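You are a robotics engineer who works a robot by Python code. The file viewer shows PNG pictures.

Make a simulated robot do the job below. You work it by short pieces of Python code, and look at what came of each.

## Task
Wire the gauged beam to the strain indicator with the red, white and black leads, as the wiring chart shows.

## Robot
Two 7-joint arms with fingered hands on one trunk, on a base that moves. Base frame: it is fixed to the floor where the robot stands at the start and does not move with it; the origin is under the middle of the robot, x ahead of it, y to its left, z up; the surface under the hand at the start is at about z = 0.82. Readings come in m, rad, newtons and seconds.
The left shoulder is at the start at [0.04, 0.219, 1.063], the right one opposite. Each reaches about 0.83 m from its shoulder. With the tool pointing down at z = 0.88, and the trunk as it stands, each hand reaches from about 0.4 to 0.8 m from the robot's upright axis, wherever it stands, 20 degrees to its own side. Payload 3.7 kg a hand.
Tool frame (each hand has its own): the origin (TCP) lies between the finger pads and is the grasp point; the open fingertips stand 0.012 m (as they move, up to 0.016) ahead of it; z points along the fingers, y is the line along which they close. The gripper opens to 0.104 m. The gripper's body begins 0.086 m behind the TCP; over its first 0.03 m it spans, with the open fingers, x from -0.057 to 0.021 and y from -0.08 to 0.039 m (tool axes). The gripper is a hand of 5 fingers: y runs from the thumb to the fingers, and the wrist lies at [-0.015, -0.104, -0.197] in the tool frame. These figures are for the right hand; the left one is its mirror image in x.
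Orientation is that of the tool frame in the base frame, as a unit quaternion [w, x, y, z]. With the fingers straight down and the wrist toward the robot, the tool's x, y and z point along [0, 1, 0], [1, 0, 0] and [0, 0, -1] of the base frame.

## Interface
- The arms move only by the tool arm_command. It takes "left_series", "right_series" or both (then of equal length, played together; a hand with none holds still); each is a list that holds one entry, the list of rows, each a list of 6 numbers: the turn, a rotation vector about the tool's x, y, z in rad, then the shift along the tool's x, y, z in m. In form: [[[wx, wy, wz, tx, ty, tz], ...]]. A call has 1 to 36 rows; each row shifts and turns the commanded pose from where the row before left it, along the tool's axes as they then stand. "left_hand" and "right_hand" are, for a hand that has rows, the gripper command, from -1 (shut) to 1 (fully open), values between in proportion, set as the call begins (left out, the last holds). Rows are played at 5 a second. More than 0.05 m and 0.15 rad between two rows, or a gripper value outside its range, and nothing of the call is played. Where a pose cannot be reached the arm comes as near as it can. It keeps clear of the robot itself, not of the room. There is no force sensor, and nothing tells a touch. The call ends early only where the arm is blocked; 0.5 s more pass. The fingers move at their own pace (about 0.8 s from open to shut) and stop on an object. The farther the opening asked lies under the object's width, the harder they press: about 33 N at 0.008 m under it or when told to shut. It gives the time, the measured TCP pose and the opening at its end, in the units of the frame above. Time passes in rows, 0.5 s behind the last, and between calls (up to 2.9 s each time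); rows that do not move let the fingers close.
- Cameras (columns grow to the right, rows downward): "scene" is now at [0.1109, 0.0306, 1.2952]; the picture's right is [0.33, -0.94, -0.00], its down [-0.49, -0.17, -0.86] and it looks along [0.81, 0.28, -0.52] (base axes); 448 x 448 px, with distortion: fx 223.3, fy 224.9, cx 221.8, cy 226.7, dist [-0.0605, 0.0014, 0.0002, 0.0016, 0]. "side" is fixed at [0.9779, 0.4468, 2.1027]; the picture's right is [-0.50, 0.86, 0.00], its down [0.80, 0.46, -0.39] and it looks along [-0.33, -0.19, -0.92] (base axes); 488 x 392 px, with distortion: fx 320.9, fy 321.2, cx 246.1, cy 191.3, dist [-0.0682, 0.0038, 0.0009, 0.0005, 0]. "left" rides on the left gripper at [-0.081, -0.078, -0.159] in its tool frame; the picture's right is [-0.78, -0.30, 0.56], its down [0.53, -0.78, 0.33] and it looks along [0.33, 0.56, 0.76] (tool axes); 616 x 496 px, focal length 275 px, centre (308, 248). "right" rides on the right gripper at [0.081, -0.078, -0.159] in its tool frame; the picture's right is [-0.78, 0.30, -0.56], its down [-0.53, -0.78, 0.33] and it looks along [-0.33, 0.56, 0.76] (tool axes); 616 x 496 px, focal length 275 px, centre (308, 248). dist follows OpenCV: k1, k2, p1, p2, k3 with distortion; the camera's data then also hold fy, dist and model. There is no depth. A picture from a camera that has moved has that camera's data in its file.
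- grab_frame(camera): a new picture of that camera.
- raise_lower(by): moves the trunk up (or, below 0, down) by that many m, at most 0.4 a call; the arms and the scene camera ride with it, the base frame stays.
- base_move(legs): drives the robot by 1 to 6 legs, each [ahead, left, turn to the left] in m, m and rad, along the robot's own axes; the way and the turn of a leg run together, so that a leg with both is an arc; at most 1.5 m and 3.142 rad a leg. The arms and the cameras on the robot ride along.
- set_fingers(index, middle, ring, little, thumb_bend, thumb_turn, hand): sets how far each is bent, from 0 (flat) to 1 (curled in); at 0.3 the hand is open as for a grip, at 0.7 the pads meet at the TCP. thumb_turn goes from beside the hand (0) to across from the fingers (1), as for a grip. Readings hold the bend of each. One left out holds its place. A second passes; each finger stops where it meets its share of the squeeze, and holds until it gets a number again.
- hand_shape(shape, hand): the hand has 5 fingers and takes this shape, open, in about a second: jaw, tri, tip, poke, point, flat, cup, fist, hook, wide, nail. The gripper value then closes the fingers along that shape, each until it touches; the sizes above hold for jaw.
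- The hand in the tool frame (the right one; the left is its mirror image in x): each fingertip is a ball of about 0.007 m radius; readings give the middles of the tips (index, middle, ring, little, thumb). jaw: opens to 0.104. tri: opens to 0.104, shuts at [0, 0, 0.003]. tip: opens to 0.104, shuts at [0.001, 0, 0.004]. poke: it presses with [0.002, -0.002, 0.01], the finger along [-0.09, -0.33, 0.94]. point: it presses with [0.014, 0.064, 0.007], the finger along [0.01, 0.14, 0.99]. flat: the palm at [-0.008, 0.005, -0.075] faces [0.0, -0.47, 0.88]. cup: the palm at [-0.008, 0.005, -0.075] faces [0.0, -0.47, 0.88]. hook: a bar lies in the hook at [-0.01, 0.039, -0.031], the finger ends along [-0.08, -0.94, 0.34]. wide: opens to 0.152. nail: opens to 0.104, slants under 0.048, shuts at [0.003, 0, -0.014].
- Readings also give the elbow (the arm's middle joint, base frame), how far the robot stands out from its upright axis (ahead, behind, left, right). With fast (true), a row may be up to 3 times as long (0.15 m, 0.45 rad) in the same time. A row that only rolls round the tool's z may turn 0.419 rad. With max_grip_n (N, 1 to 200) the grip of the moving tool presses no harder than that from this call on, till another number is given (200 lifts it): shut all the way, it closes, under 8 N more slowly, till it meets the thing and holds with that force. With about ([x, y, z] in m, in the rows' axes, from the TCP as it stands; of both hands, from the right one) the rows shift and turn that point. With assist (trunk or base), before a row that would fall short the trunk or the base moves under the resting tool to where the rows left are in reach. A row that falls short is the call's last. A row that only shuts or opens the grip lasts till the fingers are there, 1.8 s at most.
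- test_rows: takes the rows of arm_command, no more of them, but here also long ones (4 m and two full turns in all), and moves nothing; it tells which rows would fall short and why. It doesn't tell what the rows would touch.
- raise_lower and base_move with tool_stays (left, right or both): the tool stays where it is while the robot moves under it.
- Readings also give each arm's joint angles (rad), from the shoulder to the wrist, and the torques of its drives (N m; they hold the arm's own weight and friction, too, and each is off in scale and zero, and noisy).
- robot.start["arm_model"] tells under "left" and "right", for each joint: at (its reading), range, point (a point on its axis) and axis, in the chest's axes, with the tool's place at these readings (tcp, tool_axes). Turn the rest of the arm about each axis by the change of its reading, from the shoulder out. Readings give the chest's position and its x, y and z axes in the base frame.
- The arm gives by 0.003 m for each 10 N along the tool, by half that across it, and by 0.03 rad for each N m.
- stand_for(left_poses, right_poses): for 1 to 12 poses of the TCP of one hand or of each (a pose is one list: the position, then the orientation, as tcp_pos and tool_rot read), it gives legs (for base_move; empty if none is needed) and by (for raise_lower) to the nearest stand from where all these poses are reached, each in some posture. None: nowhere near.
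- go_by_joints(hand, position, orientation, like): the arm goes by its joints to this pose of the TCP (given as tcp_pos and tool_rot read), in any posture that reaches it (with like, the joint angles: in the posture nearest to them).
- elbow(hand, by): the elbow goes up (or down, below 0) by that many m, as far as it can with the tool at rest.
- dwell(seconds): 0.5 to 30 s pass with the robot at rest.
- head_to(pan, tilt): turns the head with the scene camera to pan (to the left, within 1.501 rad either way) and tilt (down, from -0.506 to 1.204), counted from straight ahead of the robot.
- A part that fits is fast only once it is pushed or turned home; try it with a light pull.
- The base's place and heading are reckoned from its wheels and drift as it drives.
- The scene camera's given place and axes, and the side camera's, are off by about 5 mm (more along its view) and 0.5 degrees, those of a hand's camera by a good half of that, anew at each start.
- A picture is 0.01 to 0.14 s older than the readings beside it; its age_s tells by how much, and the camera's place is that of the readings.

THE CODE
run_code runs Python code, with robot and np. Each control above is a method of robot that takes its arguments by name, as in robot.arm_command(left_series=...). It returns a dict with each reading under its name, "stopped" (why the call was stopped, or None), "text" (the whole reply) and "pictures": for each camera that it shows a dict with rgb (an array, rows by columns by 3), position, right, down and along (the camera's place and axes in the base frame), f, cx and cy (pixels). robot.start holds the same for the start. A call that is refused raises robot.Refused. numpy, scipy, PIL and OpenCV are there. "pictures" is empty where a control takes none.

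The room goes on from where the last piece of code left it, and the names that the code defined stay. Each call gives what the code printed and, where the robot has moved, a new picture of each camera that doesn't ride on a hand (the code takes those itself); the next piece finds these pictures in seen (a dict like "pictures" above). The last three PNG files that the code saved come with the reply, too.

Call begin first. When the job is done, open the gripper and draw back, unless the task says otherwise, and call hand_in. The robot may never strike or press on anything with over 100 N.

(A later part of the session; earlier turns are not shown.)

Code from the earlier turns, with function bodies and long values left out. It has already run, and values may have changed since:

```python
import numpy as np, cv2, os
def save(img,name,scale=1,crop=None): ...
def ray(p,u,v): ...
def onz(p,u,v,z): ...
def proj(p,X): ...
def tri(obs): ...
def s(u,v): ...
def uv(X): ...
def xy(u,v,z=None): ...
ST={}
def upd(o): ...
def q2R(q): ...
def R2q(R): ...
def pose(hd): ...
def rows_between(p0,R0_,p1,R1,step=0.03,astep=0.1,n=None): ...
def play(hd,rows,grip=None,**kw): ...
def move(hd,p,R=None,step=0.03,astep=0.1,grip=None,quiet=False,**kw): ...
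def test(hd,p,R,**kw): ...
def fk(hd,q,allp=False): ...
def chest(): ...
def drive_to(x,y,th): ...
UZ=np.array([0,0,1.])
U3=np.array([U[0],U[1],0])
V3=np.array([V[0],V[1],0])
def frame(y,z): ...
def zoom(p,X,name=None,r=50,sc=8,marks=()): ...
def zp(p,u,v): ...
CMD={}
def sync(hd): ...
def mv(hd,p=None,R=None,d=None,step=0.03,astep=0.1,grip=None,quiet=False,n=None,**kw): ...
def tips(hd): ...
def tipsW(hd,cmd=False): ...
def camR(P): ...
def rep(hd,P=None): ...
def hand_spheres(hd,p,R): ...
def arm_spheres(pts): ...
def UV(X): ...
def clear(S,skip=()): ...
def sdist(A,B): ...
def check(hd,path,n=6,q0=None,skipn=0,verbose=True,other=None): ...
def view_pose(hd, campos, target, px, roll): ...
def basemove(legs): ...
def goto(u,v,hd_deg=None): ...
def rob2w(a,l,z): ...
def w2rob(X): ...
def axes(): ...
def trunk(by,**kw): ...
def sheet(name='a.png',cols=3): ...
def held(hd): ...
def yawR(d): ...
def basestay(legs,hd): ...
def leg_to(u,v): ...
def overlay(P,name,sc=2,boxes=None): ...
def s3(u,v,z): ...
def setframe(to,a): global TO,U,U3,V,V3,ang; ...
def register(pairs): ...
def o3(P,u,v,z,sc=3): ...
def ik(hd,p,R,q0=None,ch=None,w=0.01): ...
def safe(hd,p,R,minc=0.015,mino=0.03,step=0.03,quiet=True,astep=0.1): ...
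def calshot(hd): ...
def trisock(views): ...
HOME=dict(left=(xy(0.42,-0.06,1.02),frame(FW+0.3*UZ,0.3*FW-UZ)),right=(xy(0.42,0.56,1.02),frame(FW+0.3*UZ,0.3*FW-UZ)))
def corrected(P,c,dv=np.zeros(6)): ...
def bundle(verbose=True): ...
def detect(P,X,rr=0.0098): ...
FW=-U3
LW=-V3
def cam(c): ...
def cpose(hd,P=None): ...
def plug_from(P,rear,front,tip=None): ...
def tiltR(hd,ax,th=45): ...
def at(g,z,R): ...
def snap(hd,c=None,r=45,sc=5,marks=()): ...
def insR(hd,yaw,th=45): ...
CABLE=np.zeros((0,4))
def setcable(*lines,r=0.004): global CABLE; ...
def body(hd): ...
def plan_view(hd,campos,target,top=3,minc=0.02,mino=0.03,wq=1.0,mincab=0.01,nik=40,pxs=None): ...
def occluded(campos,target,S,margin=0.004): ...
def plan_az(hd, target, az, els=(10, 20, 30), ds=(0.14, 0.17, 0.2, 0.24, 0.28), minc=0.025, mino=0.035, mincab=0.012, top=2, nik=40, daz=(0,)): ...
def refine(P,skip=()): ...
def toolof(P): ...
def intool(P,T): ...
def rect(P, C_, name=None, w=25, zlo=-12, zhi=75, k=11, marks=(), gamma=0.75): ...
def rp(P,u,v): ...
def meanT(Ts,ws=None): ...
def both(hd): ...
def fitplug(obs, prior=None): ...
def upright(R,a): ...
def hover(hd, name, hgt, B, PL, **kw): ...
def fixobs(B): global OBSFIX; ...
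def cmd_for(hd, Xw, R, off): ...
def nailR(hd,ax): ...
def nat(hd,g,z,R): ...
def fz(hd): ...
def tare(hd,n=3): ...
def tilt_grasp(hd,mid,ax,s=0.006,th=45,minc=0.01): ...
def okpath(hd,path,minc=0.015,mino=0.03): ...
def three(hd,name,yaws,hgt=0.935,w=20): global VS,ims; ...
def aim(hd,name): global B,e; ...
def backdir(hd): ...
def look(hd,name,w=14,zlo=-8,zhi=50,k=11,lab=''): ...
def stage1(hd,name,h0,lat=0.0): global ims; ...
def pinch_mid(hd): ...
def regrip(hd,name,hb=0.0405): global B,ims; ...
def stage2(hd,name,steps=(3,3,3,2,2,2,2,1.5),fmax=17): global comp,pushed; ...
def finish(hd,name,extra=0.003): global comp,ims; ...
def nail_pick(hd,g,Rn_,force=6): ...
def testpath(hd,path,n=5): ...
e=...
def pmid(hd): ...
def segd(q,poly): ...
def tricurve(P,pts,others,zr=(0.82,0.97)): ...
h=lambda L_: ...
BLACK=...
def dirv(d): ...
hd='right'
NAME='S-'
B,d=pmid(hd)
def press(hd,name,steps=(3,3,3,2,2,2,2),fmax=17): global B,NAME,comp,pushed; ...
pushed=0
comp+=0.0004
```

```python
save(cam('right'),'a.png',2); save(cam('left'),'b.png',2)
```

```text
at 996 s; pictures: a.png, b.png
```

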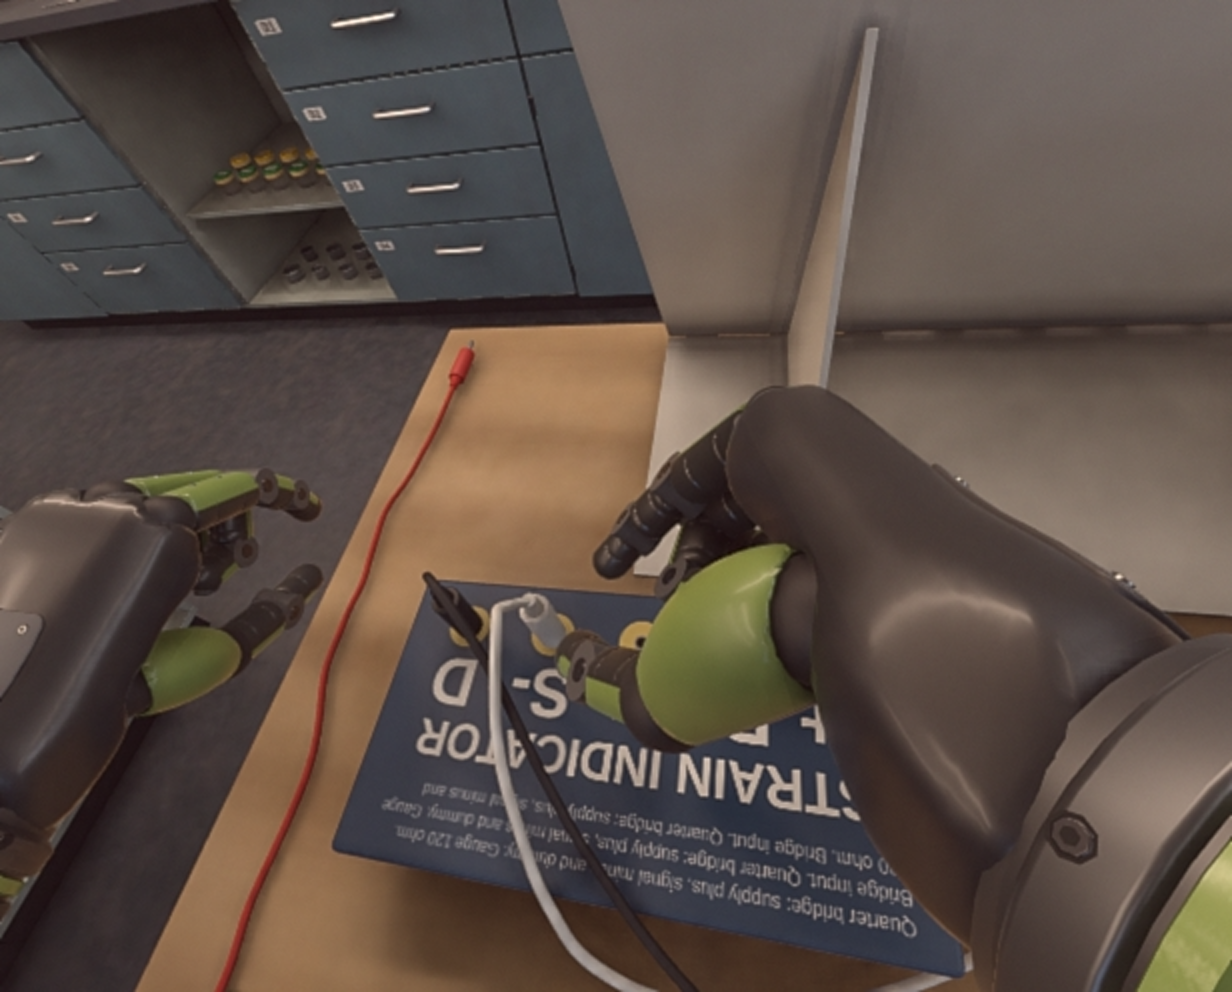

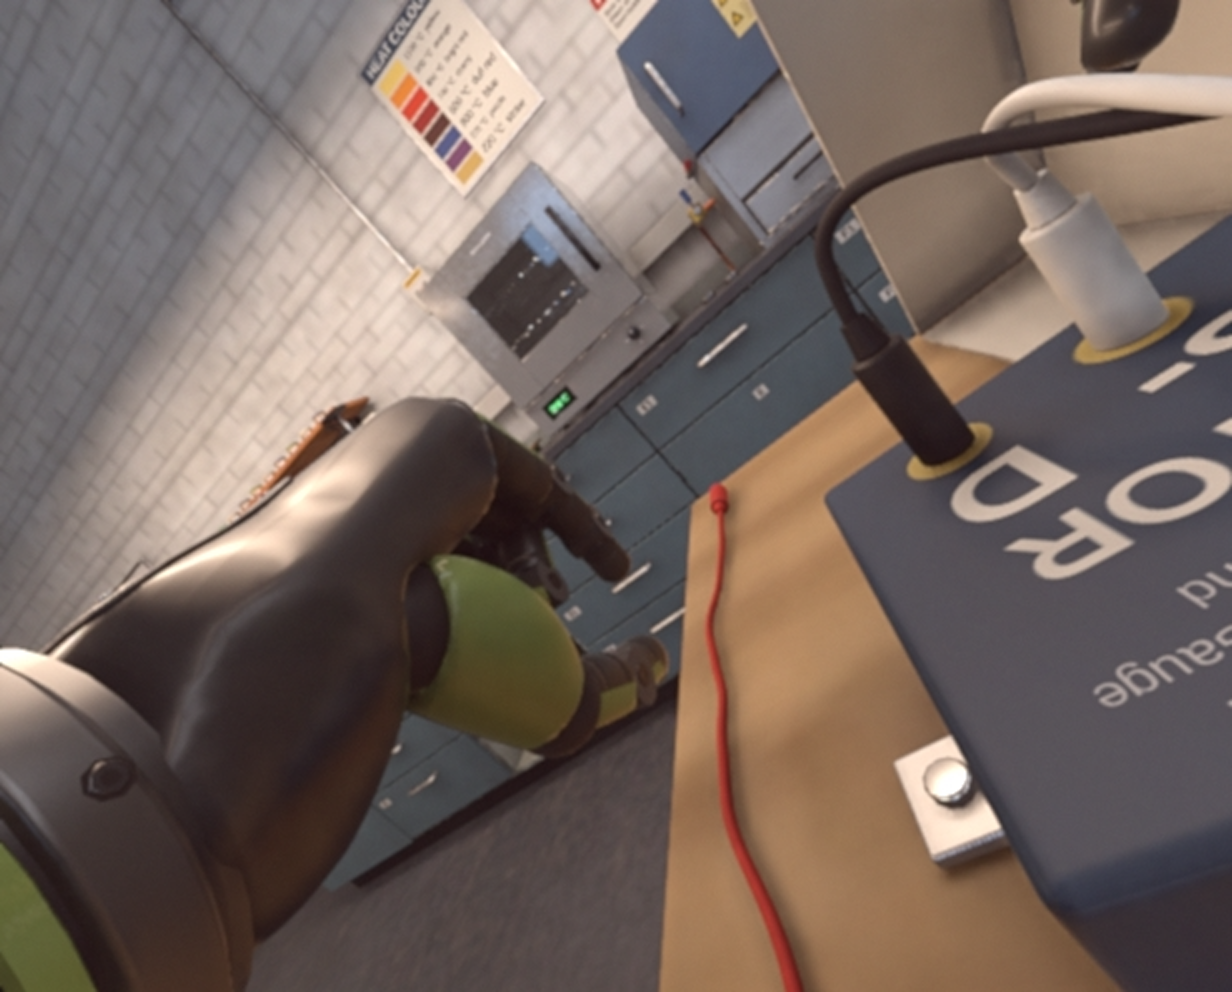

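```python
WHITE=[(0.256,0.435,0.905),(0.30,0.37,0.885),(0.36,0.29,0.86),(0.39,0.23,0.85),(0.35,0.18,0.885),(0.30,0.16,0.915),(0.265,0.155,0.918),(0.254,0.16,0.905)]
setcable(BLACK,WHITE,r=0.003)
mv('right',d=0.06*UZ+0.02*U3+0.01*V3,step=0.02,quiet=True)
print(safe('right',xy(0.42,0.40,1.03),insR('right',15,20)), safe('right',*HOME['right']),np.round(ST['right_joint angles'],2))
mv('left',d=0.07*UZ+0.03*U3-0.04*V3,step=0.02,quiet=True)
RED0=xy(0.526,0.027,0.826)
for y in (-LW,LW):
    R=frame(y,-UZ); print('y',uv(y)-uv(0*y)); check('left',[(xy(0.45,-0.05,1.0),frame(FW,-UZ)),(xy(0.50,0.0,0.93),R),(nat('left',RED0,0.826,R),R)],skipn=2)
R=frame(-LW,-UZ)
check('left',[(xy(0.45,-0.05,1.0),frame(FW,-UZ)),(nat('left',RED0,0.85,R),R),(nat('left',xy(0.55,0.15,0),0.86,R),yawR(45)@R),(nat('left',xy(0.54,0.38,0),0.86,R),yawR(90)@R),(nat('left',xy(0.54,0.44,0),0.86,R),yawR(80)@R)],skipn=2)
print(safe('left',xy(0.45,-0.05,1.0),frame(FW,-UZ)))
```

```text
True True [ 1.81  1.49 -1.92  2.09  0.81 -0.76  0.96]
y [0. 1. 0.]
  leg: clear (0.1266, 'table', 4) other 0.318 ikerr 0.0000 margin 0.39 q [ 0.8   0.9  -0.64  2.13  0.8  -1.6   0.81]
  leg: clear (0.124, 'table', 0) other 0.318 ikerr 0.0000 margin 0.39 q [ 0.76  0.86 -0.7   1.79  1.62 -1.44 -0.9 ]
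  leg: clear (0.0045, 'table', 4) other 0.318 ikerr 0.0000 margin 0.61 q [ 0.56  0.8  -0.82  1.73  1.47 -1.21 -1.01]
y [-0. -1.  0.]
  leg: clear (0.1266, 'table', 4) other 0.318 ikerr 0.0000 margin 0.39 q [ 0.8   0.9  -0.64  2.13  0.8  -1.6   0.81]
  leg: clear (0.123, 'table', 4) other 0.299 ikerr 0.0001 margin 0.08 q [ 1.74  0.46 -2.04  1.86  1.48 -1.78  2.93]
  leg: clear (0.0045, 'table', 4) other 0.294 ikerr 0.0001 margin 0.01 q [ 1.26  0.41 -1.85  1.75  1.11 -1.88  2.99]
  leg: clear (0.1266, 'table', 4) other 0.318 ikerr 0.0000 margin 0.39 q [ 0.8   0.9  -0.64  2.13  0.8  -1.6   0.81]
  leg: clear (0.0285, 'table', 4) other 0.318 ikerr 0.0000 margin 0.38 q [ 0.6   0.83 -0.82  1.78  1.5  -1.23 -0.97]
  leg: clear (0.0302, 'table', 4) other 0.297 ikerr 0.0000 margin 0.38 q [ 0.41  0.52 -0.85  2.14  0.54 -1.32  0.26]
  leg: clear (0.0385, 'table', 4) other 0.103 ikerr 0.0000 margin 0.10 q [ 0.63 -0.3  -1.26  1.44 -0.1  -1.72  1.25]
  leg: clear (0.0385, 'table', 4) other 0.083 ikerr 0.0009 margin 0.01 q [ 0.97 -0.39 -1.57  1.24  0.34 -1.51  1.44]
True
at 1006 s; pictures: scene, side
```

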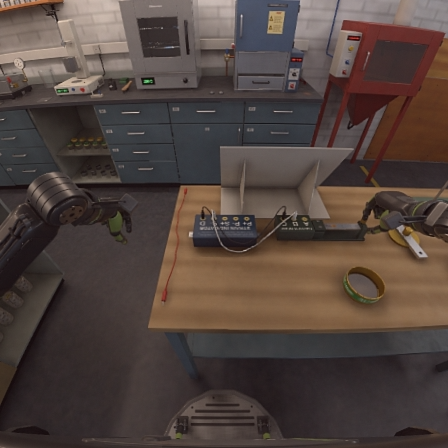

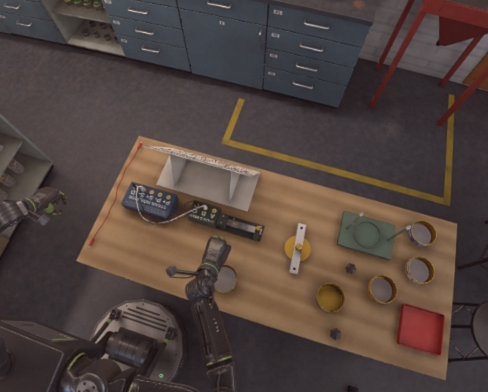

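```python
hd='left'
Rn=frame(-LW,-UZ)
print(safe(hd,xy(0.49,0.02,0.93),Rn),np.round(ST['left_joint angles'],2))
upd(robot.hand_shape(shape='nail',hand='left')); mv(hd,grip=-0.55,n=3,quiet=True)
P=cam(hd); rep(hd,P); save(P,'a.png',2); zoom(P,RED0,'b.png',r=45,sc=9);
```

```text
True [ 0.78  0.77 -0.69  1.76  1.57 -1.48 -0.86]
   cam-derived err [-1.6  2.3  2. ] [ 0.12 -0.22  0.19] tips [[-3.2, 18.3, -14.3], [-3.4, -20.1, -15.5]] bend [0.72, 0.93, 0.95, 0.96, 0.5, 1.0] tq [11.79, 3.79, 5.94, 3.68]
b.png origin 357 255 scale 9
at 1013 s; pictures: scene, side, a.png, b.png
```

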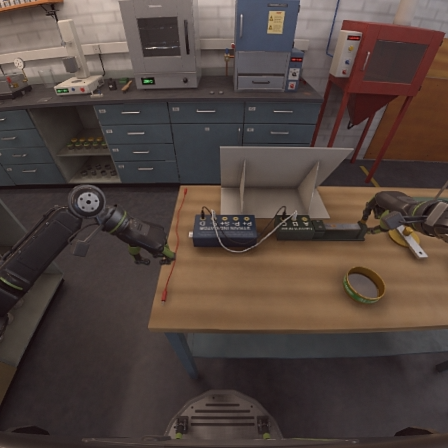

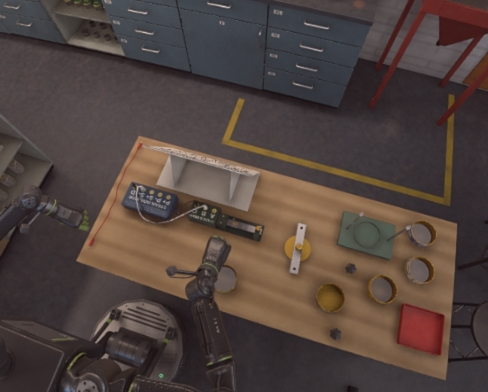

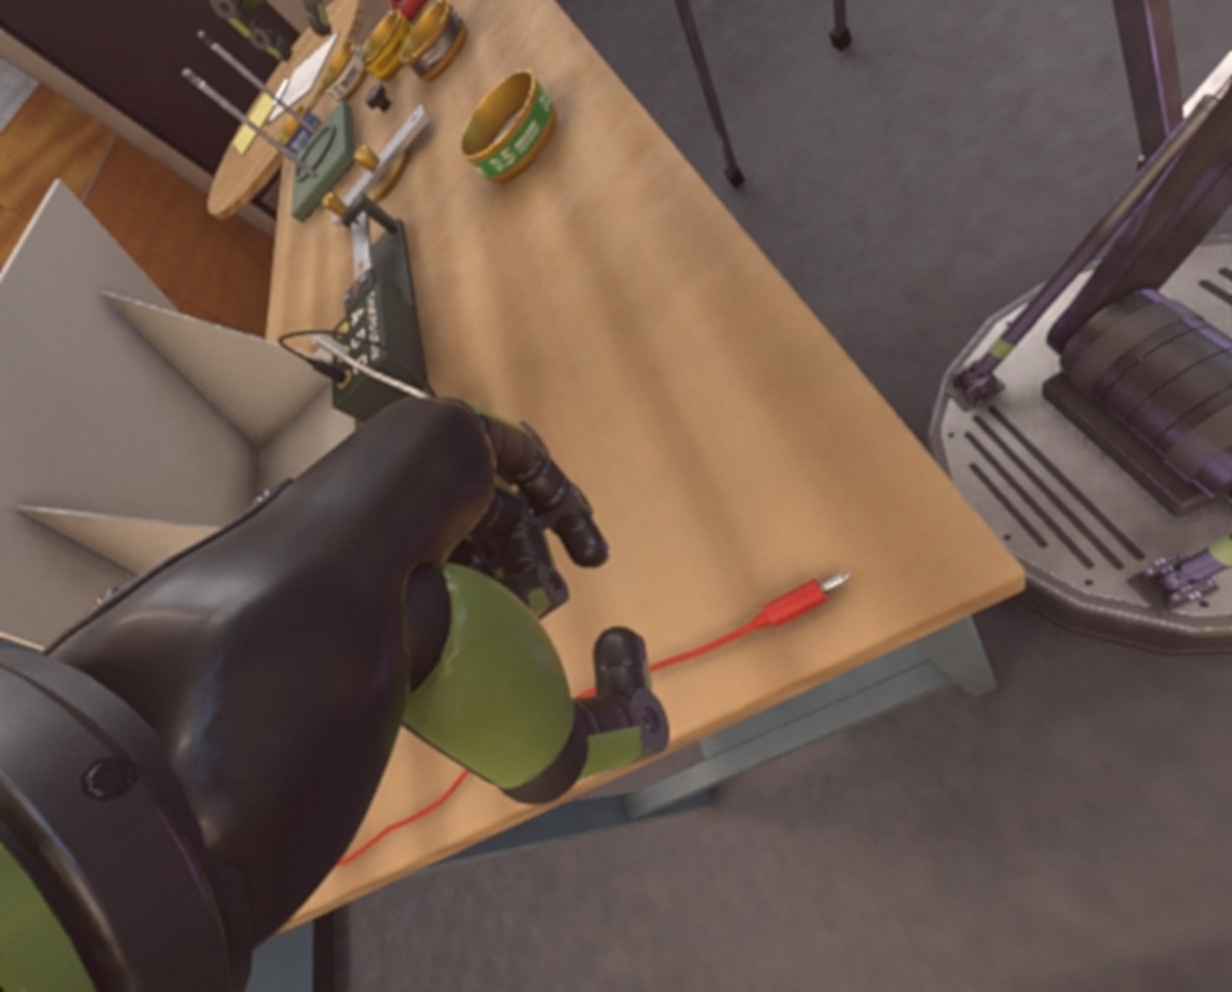

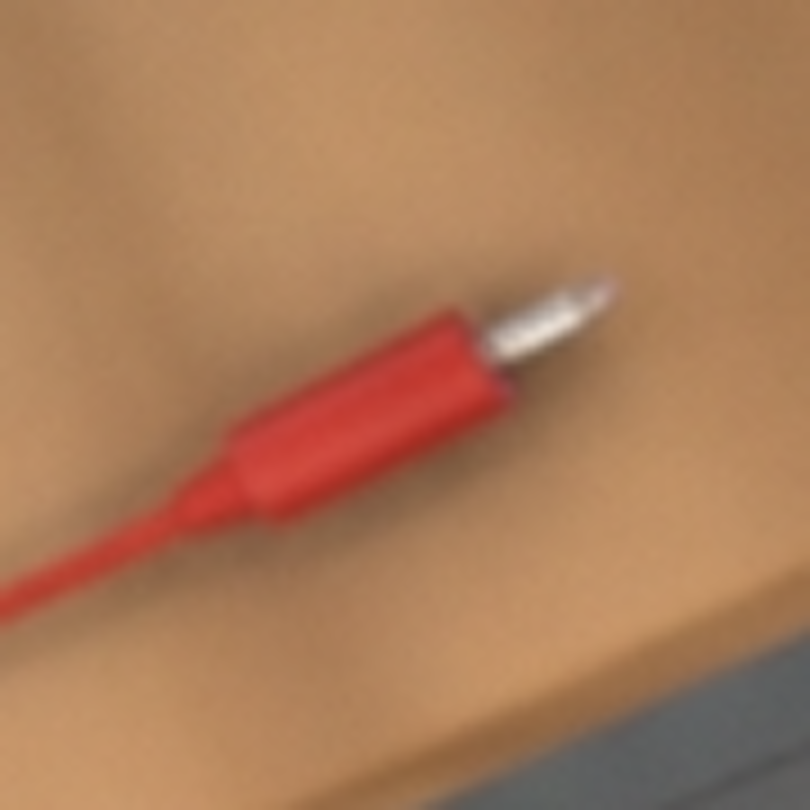

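```python
mid,ax=plug_from(P,(247,484),(487,355),(618,285))
er=(toolof(P)[0]+pose(hd)[0])/2-CMD[hd][0]; er[2]=0; print('err uvz',np.array([U3,V3,UZ])@er)
Rn=nailR(hd,-ax); g=mid-0.002*ax-0.7*er
ims=[]; nail_pick(hd,g,Rn,force=7); sheet()
```

```text
plug mid uv [0.5217 0.0283 0.826 ] len 0.0285 pin 0.0147 dir (0=fwd,+left) -179.5
err uvz [-0.0013  0.0028  0.    ]
   cam-derived err [-1.2  2.2 -0.5] [ 0.05 -0.32  0.02] tips [[-3.0, 19.4, -13.7], [-3.4, -20.1, -15.5]] bend [0.71, 0.93, 0.95, 0.96, 0.5, 1.0] tq [9.94, 5.63, 5.57, 4.11]
  z 0.829 F [ 0.6 -1.1  1.9]
   cam-derived err [0.3 2.1 1.2] [ 0.07 -0.31  0.12] tips [[-3.7, 8.7, -13.4], [-3.0, -13.4, -14.6]] bend [0.75, 1.0, 1.0, 1.0, 0.5, 1.0] tq [9.74, 4.07, 5.1, 4.67]
   cam-derived err [-0.9  2.1  0.4] [ 0.11 -0.43  0.12] tips [[-4.2, 8.6, -13.2], [-3.0, -13.4, -14.6]] bend [0.75, 1.0, 1.0, 1.0, 0.5, 1.0] tq [10.13, 4.28, 5.05, 4.04]
held True
at 1022 s; pictures: scene, side, a.png
```

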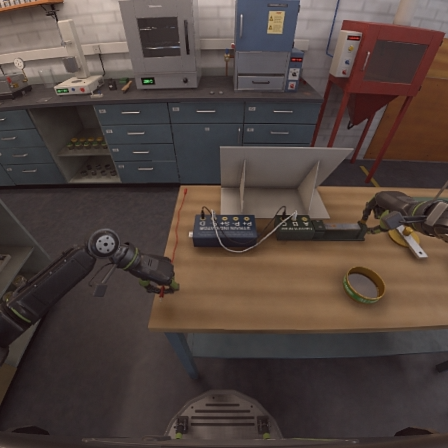

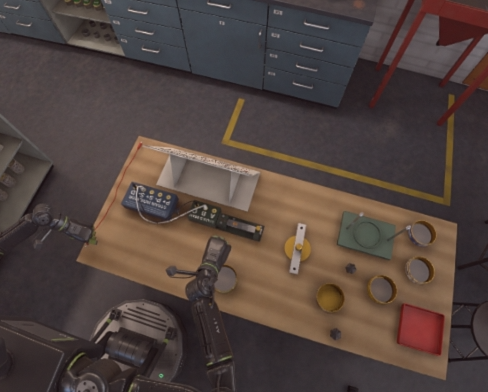

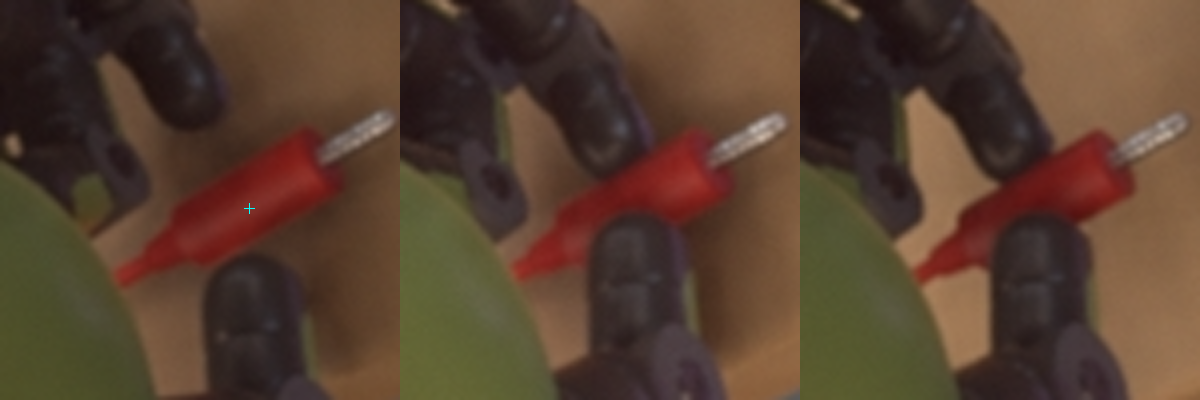

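```python
wp=[((0.56,0.08),20),((0.595,0.17),40),((0.59,0.28),60),((0.555,0.37),80)]
path=[(nat(hd,xy(*a,0),0.858,yawR(d)@Rn),yawR(d)@Rn) for a,d in wp]
r=check(hd,path)
if okpath(hd,path) and testpath(hd,path):
    ims=[]
    for p,R in path:
        o=mv(hd,p,R,step=0.012,astep=0.06,quiet=True)
        ims.append(cv2.resize(cam('side')['rgb'][130:300,60:240],None,fx=3,fy=3,interpolation=cv2.INTER_CUBIC)); print(held(hd),np.round(ST['left_joint angles'],2))
        if not held(hd) or o.get('stopped'): break
    sheet(cols=2); save(cam('scene'),'b.png',4,(130,160,370,340))
```

```text
leg: clear (0.0083, 'table', 1) other 0.318 ikerr 0.0000 margin 0.43 q [ 0.42  0.77 -0.74  2.08  1.08 -1.17 -0.35]
  leg: clear (0.0125, 'table', 1) other 0.268 ikerr 0.0000 margin 0.27 q [ 0.32  0.48 -0.87  2.24  0.47 -1.37  0.22]
  leg: clear (0.0125, 'table', 1) other 0.186 ikerr 0.0000 margin 0.29 q [ 0.34  0.07 -1.06  2.03 -0.02 -1.59  0.59]
  leg: clear (0.0125, 'table', 1) other 0.123 ikerr 0.0000 margin 0.17 q [ 0.56 -0.23 -1.24  1.59 -0.11 -1.68  1.07]
at 1022 s; pictures: none, as the robot has not moved
```

```python
path=[(p+0.004*UZ,R) for p,R in path]
if okpath(hd,path,minc=0.005) and testpath(hd,path):
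    ims=[]
    for p,R in path:
        o=mv(hd,p,R,step=0.012,astep=0.06,quiet=True)
        ims.append(cv2.resize(cam('side')['rgb'][130:300,60:240],None,fx=3,fy=3,interpolation=cv2.INTER_CUBIC)); print(held(hd),np.round(ST['left_joint angles'],2))
        if not held(hd) or o.get('stopped'): break
    sheet(cols=2); save(cam('scene'),'b.png',4,(130,160,370,340))
```

```text
every row is in reach
True [ 0.44  0.78 -0.77  2.09  1.08 -1.16 -0.32]
True [ 0.35  0.48 -0.89  2.25  0.46 -1.38  0.26]
True [ 0.35  0.05 -1.06  2.04 -0.02 -1.61  0.59]
True [ 0.91 -0.17 -1.52  1.6   0.27 -1.67  1.43]
at 1032 s; pictures: scene, side, a.png, b.png
```

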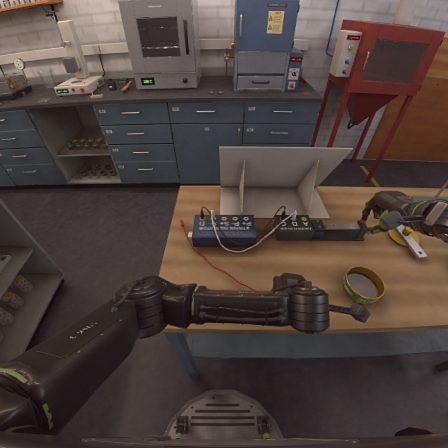

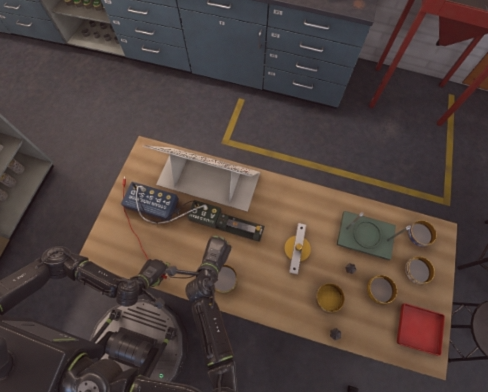

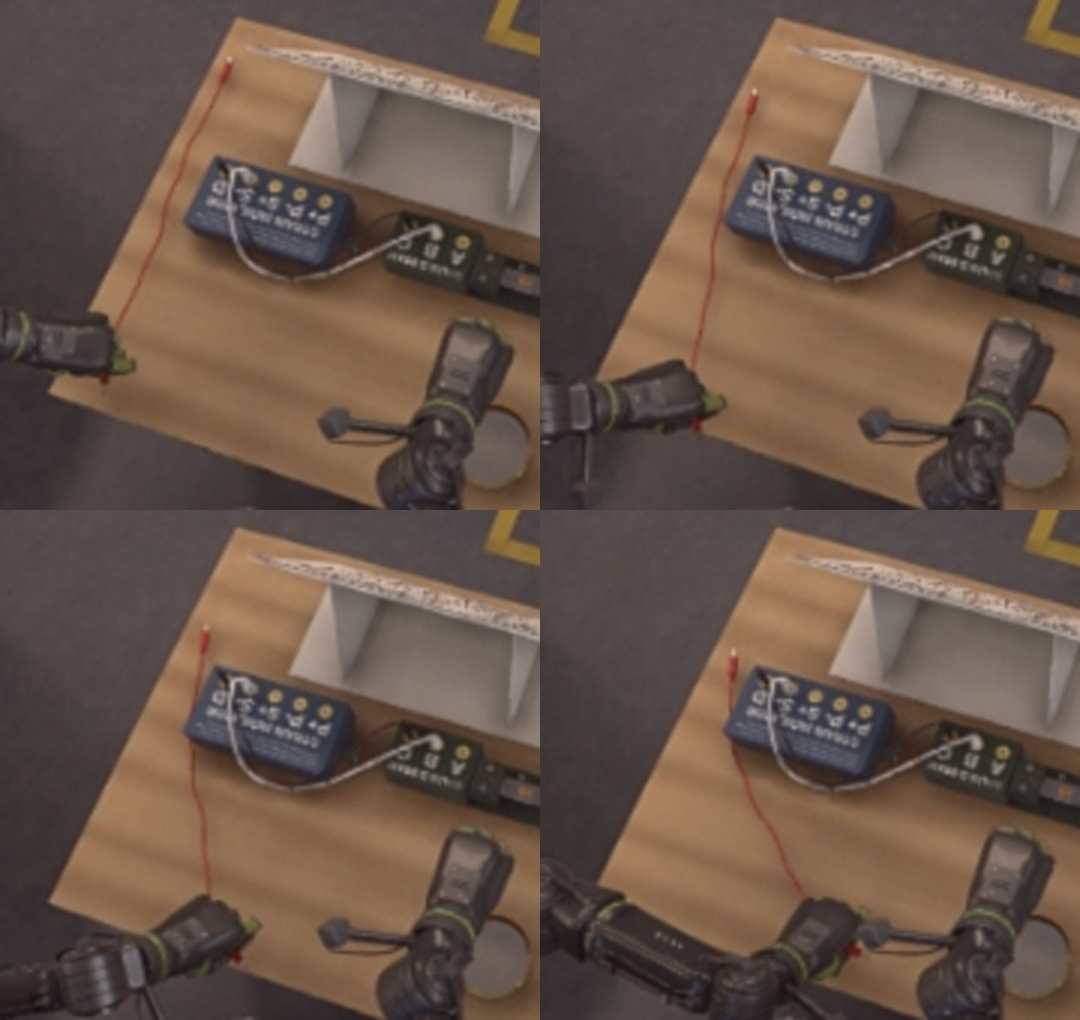

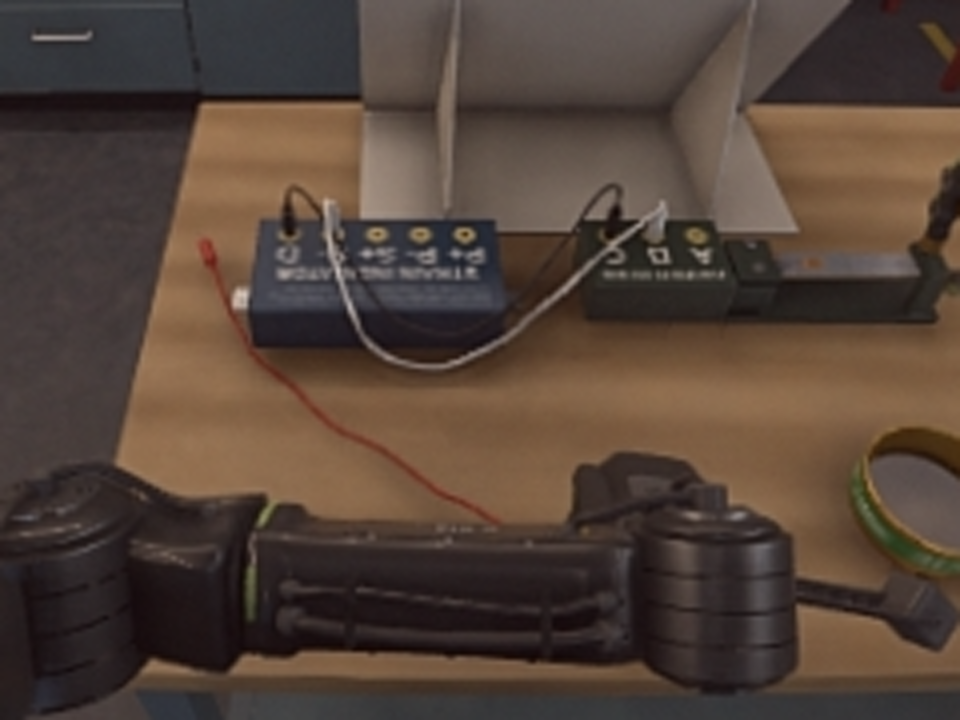

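```python
g2=xy(0.53,0.385,0.826); R3=yawR(85)@Rn
path=[(nat(hd,g2,0.845,R3),R3),(nat(hd,g2,0.829,R3),R3)]; check(hd,path)
if testpath(hd,path):
    mv(hd,*path[0],step=0.01,astep=0.05,quiet=True); mv(hd,nat(hd,g2,0.837,R3),step=0.006,quiet=True); tare(hd)
    for z in [0.833,0.831,0.8295,0.828]:
        mv(hd,nat(hd,g2,z,R3),step=0.006,quiet=True); f=fz(hd); print(z,np.round(f,1))
        if f[2]>1.5: break
    mv(hd,grip=-0.45,n=4,quiet=True)
    mv(hd,d=0.04*UZ,step=0.01,quiet=True)
    print(safe(hd,xy(0.50,0.15,0.98),yawR(-20)@frame(FW,-UZ)),safe(hd,xy(0.42,-0.22,1.04),HOME['left'][1]))
    upd(robot.hand_shape(shape='tip',hand='left')); mv('left',grip=-0.5,n=3,quiet=True)
    print(safe('right',xy(0.52,0.44,0.93),frame(FW,-UZ)),np.round(ST['right_joint angles'],2),np.round(uv(np.array(ST['right_elbow'])),2))
    P=cam('right'); save(P,'a.png',2); zoom(P,g2,'b.png',r=45,sc=9)
```

```text
leg: clear (-0.0005, 'table', 1) other 0.116 ikerr 0.0000 margin 0.17 q [ 0.97 -0.23 -1.59  1.41  0.33 -1.58  1.54]
  leg: clear (-0.0165, 'table', 1) other 0.118 ikerr 0.0000 margin 0.17 q [ 0.95 -0.23 -1.61  1.38  0.31 -1.54  1.55]
every row is in reach
0.833 [ 1.1 -0.7  0.9]
0.831 [ 0.8 -0.6  1. ]
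0.8295 [ 0.5 -0.5  0.8]
0.828 [ 1.1 -1.   2.3]
True True
True [ 1.63  1.25 -1.99  2.36  0.66 -1.11  1.4 ] [0.75 0.71 1.21]
b.png origin 138 259 scale 9
at 1052 s; pictures: scene, side, a.png, b.png
```

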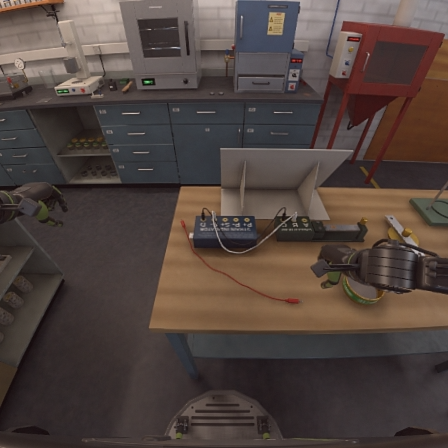

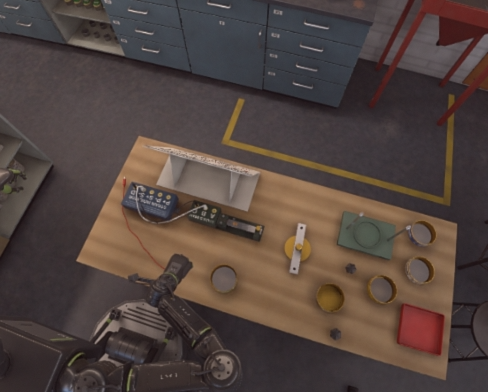

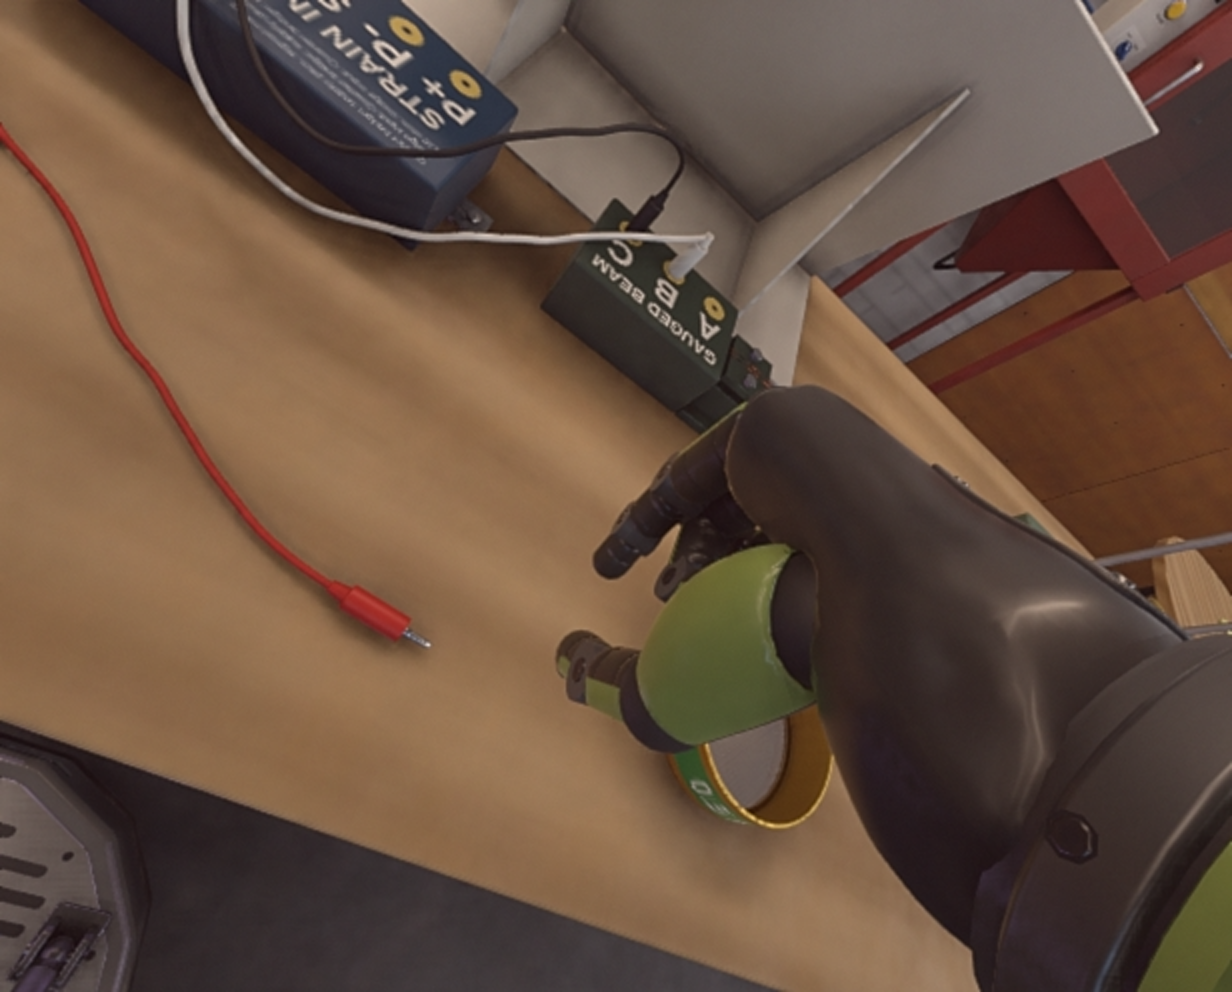

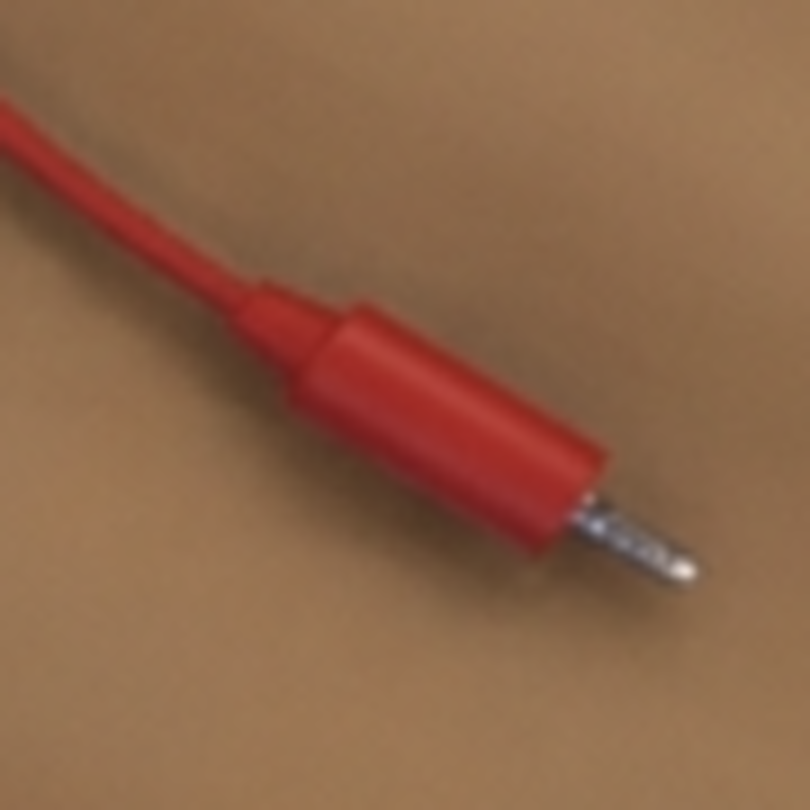

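```python
midA,axA=plug_from(P,(325,352),(573,506),(698,576))
print(safe('right',*HOME['right']))
hd='left'
R=tiltR(hd,dirv(20)); p=xy(0.27,0.04,0.93)
check(hd,[(p,R)]); print(safe(hd,p,R),np.round(ST['left_joint angles'],2))
P=cam(hd); rep(hd,P); save(P,'a.png',2); zoom(P,xy(0.22,0.04,0.826),'b.png',r=45,sc=9);
```

```text
plug mid uv [0.5298 0.3894 0.826 ] len 0.0275 pin 0.0142 dir (0=fwd,+left) -94.2
True
  leg: clear (0.0462, 'plugD', 2) other 0.318 ikerr 0.0000 margin 0.55 q [ 1.26  0.67 -1.51  1.49  0.77 -0.55 -0.33]
True [ 1.23  0.67 -1.46  1.5   0.75 -0.57 -0.34]
   cam-derived err [-1.2  3.6 -0.8] [-0.01 -0.01  0.2 ] tips [[-0.9, 20.3, 3.9], [0.3, -20.9, 3.4]] bend [0.59, 0.93, 0.95, 0.96, 0.6, 1.0] tq [14.96, 1.53, 7.09, 1.41]
b.png origin 355 246 scale 9
at 1058 s; pictures: scene, side, a.png, b.png
```

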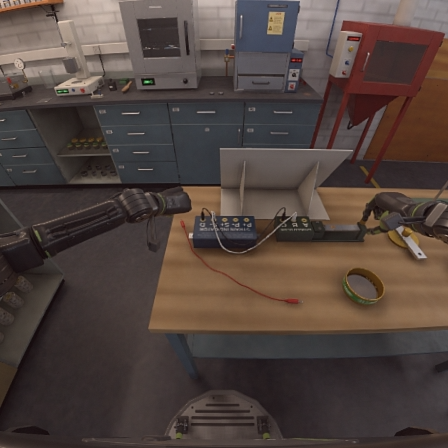

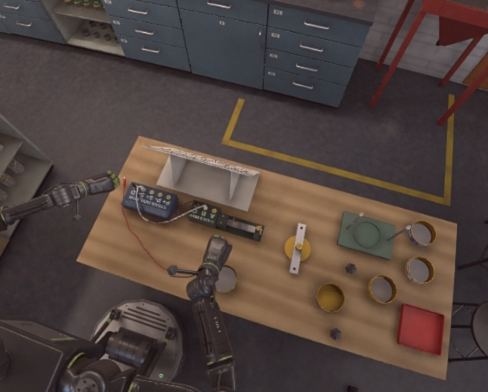

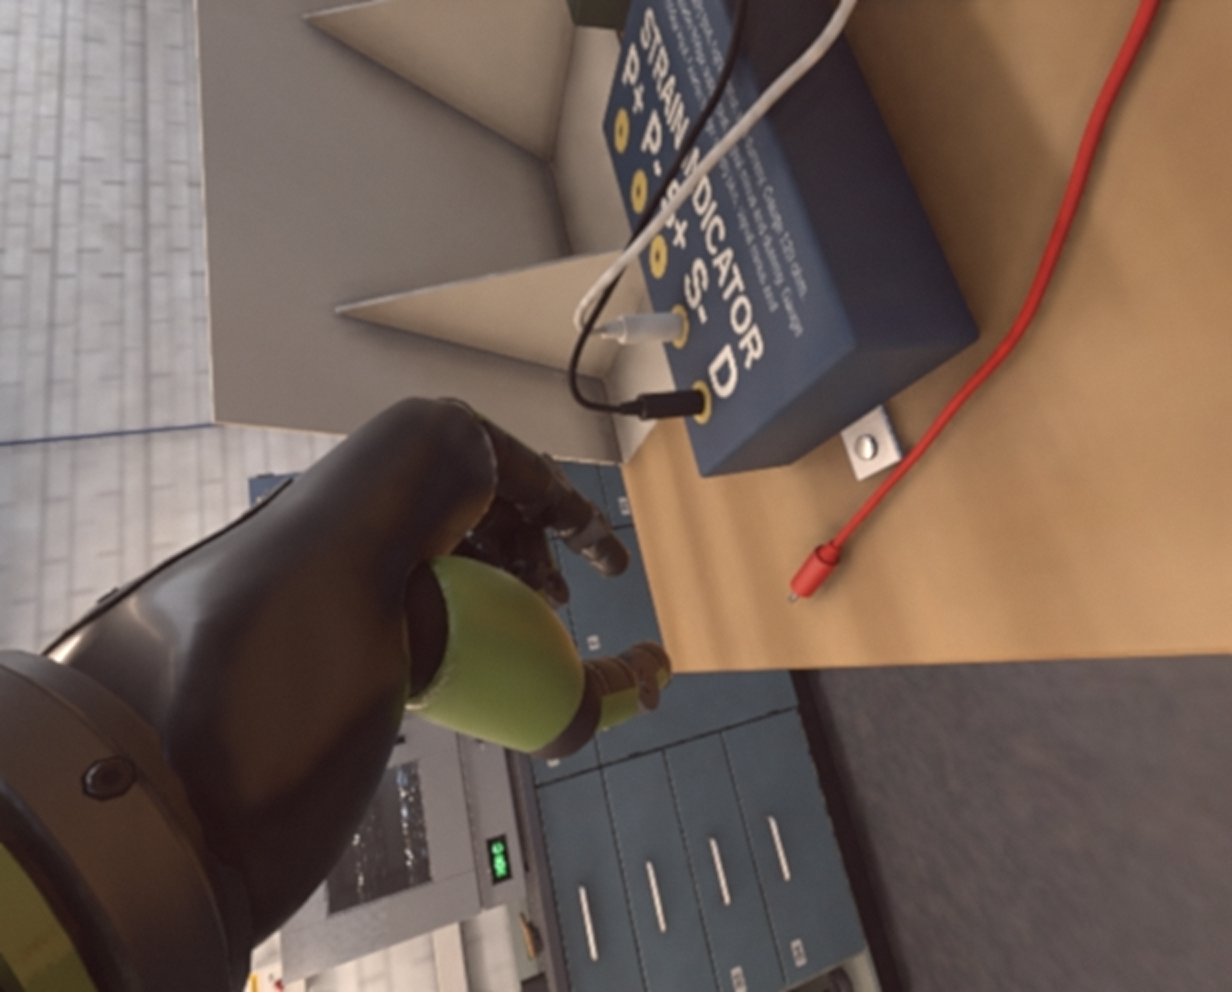

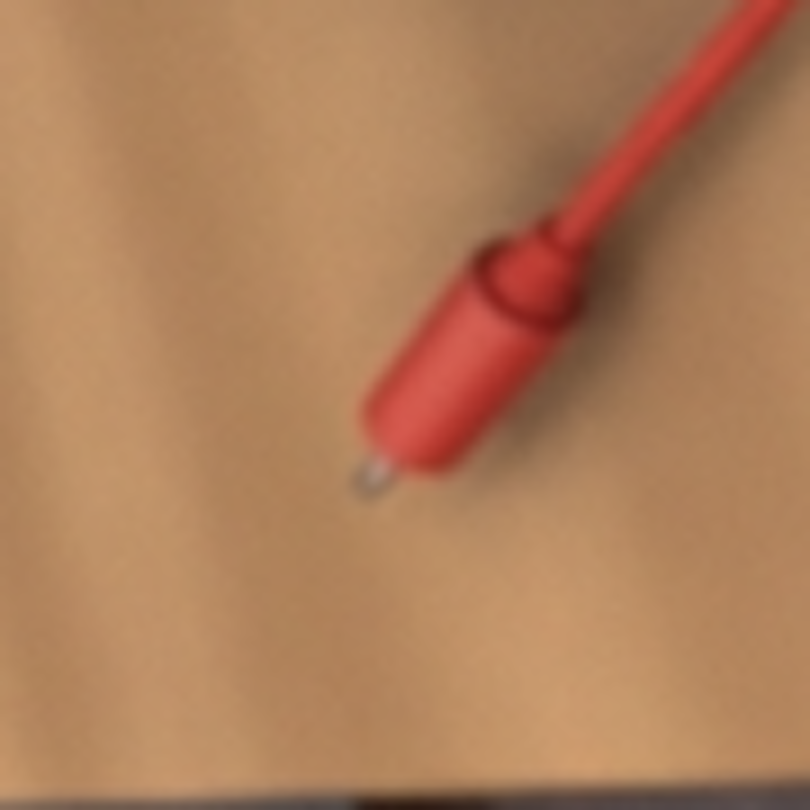

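```python
mid,ax=plug_from(P,(528,283),(413,429),(366,490))
for px,z in (((975,337),0.82),((855,345),0.868),((700,474),0.868)):
    d=P['along']+P['right']*(px[0]/2-P['cx'])/P['f']+P['down']*(px[1]/2-P['cy'])/P['f']; print(np.round(uv(P['position']+d*(z-P['position'][2])/d[2]),4))
g=mid-0.006*ax
for dd in (0,-8):
  for th in (45,55):
    Rg=tiltR(hd,yawR(dd)@ax,th); p=at(g,0.826,Rg); S=hand_spheres(hd,p,Rg); q,ep,ea,pts=ik(hd,p,Rg)
    print(dd,th,clear(S,skip=('table',)),'cable %.3f'%sdist(S,CABLE),'ik %.4f'%ep,np.round(q,2))
Rg=tiltR(hd,ax); print(np.round([np.r_[uv(s[:3]),s[3]] for s in hand_spheres(hd,at(g,0.826,Rg),Rg)],3))
```

```text
plug mid uv [0.233  0.0426 0.826 ] len 0.0279 pin 0.0130 dir (0=fwd,+left) 22.0
[0.3394 0.0955 0.82  ]
[0.342  0.0943 0.868 ]
[0.2331 0.0961 0.868 ]
0 45 (-0.0126, 'ind', 3) cable 0.025 ik 0.0000 [ 1.07  0.49 -1.47  1.14  0.66 -0.36 -0.36]
0 55 (-0.0092, 'ind', 3) cable 0.023 ik 0.0000 [ 1.12  0.46 -1.45  1.03  1.2  -0.44 -0.78]
-8 45 (-0.009, 'ind', 3) cable 0.029 ik 0.0001 [ 1.29  0.49 -1.9   1.09  1.   -0.1  -0.44]
-8 55 (-0.0069, 'ind', 3) cable 0.030 ik 0.0001 [ 1.03  0.44 -1.22  0.96  1.42 -0.55 -1.26]
[[ 0.234  0.058  0.827  0.008]
 [ 0.245  0.032  0.827  0.009]
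 [ 0.247  0.078  0.846  0.011]
 [ 0.261  0.091  0.864  0.012]
 [ 0.247  0.072  0.869  0.018]
 [ 0.239  0.065  0.891  0.017]
 [ 0.268  0.026  0.846  0.012]
 [ 0.293  0.021  0.867  0.017]
 [ 0.286  0.086  0.885  0.022]
 [ 0.265  0.072  0.91   0.024]
 [ 0.303  0.049  0.911  0.042]
 [ 0.33   0.028  0.929  0.04 ]
 [ 0.364  0.015  0.952  0.038]
 [ 0.399 -0.002  0.978  0.048]
 [ 0.442  0.034  0.889  0.028]
 [ 0.41   0.023  0.92   0.015]]
at 1058 s; pictures: none, as the robot has not moved
```

```python
hd='left'
print(safe(hd,xy(0.45,0.05,1.0),frame(FW,-UZ)))
Rn=nailR(hd,-axA); gA=midA-0.002*axA
def upR(yaw,th): return insR('left',yaw,th)
pre=[(xy(0.50,0.25,0.96),Rn),(nat(hd,gA,0.89,Rn),Rn),(nat(hd,gA,0.85,Rn),Rn)]
lift=[(xy(0.55,0.30,0.92),upR(-10,15)),(xy(0.57,0.20,1.02),upR(-25,35)),(xy(0.58,0.13,1.12),upR(-35,55)),(xy(0.58,0.12,1.22),upR(-35,70)),(xy(0.57,0.12,1.27),upR(-35,75))]
r=check(hd,pre+lift); testpath(hd,pre+lift,n=4)
print(np.round(uv(cam('scene')['position']),3), np.round(uv(chest()[0]),3))
print(np.round([np.r_[uv(s[:3]),s[3]] for s in hand_spheres(hd,*lift[-1])][-4:],3))
```

```text
True
  leg: clear (0.129, 'table', 1) other 0.097 ikerr 0.0000 margin 0.32 q [ 1.39  0.18 -1.58  1.93  0.75 -1.64  1.64]
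  leg: clear (0.0445, 'table', 1) other 0.061 ikerr 0.0000 margin 0.14 q [ 1.25 -0.26 -1.74  1.46  0.63 -1.55  1.73]
  leg: clear (0.0045, 'table', 1) other 0.082 ikerr 0.0000 margin 0.14 q [ 1.05 -0.25 -1.67  1.39  0.42 -1.54  1.62]
  leg: clear (0.0186, 'table', 1) other 0.095 ikerr 0.0000 margin 0.23 q [ 1.16  0.2  -1.57  2.03  0.51 -1.47  1.7 ]
  leg: clear (0.1059, 'table', 1) other 0.150 ikerr 0.0000 margin 0.20 q [ 1.22  0.81 -1.34  2.31  1.03 -0.91  1.32]
  leg: clear (0.2062, 'table', 1) other 0.267 ikerr 0.0000 margin 0.21 q [ 1.15  1.1  -1.04  2.18  2.03 -0.82  0.58]
  leg: clear (0.2917, 'table', 5) other 0.303 ikerr 0.0000 margin 0.35 q [ 1.1   1.06 -0.77  2.09  2.29 -0.91  0.68]
  leg: clear (0.3586, 'table', 20) other 0.317 ikerr 0.0000 margin 0.44 q [ 1.08  0.93 -0.58  2.01  2.24 -1.02  0.85]
every row is in reach
[0.815 0.195 1.42 ] [0.919 0.196 1.21 ]
[[ 0.541 -0.053  1.297  0.038]
 [ 0.544 -0.099  1.306  0.048]
 [ 0.558 -0.046  1.397  0.028]
 [ 0.551 -0.055  1.353  0.015]]
at 1062 s; pictures: scene, side
```

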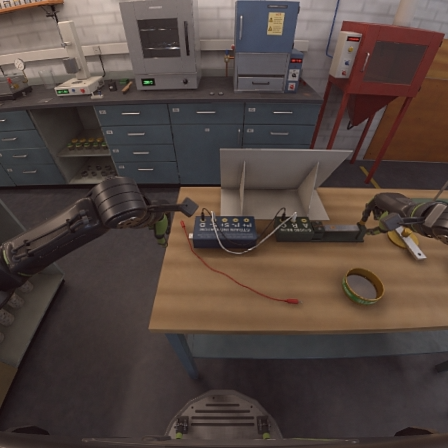

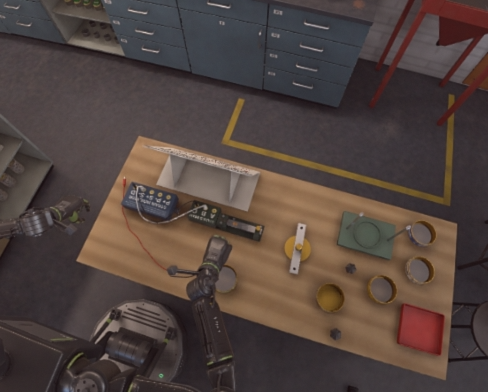

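```python
print(safe('right',xy(0.40,0.64,1.03),HOME['right'][1]),np.round(uv(np.array(ST['right_elbow'])),2))
upd(robot.hand_shape(shape='nail',hand='left')); mv(hd,grip=-0.55,n=3,quiet=True)
mv(hd,*pre[0],quiet=True); mv(hd,nat(hd,gA,0.89,Rn),Rn,step=0.02,quiet=True)
P=cam(hd); rep(hd,P); zoom(P,midA,'b.png',r=45,sc=9,marks=[midA,midA-0.014*axA,midA+0.028*axA])
er=(toolof(P)[0]+pose(hd)[0])/2-CMD[hd][0]; er[2]=0; print('err uvz',np.array([U3,V3,UZ])@er)
```

```text
True [0.84 0.73 1.21]
   cam-derived err [-2.4  2.4  1.3] [ 0.26 -0.26  0.28] tips [[-3.4, 18.7, -13.7], [-1.7, -19.8, -14.6]] bend [0.72, 0.93, 0.95, 0.96, 0.5, 1.0] tq [11.67, -3.85, 5.95, 3.08]
b.png origin 301 270 scale 9
err uvz [-0.0023  0.003   0.    ]
at 1071 s; pictures: scene, side, b.png
```

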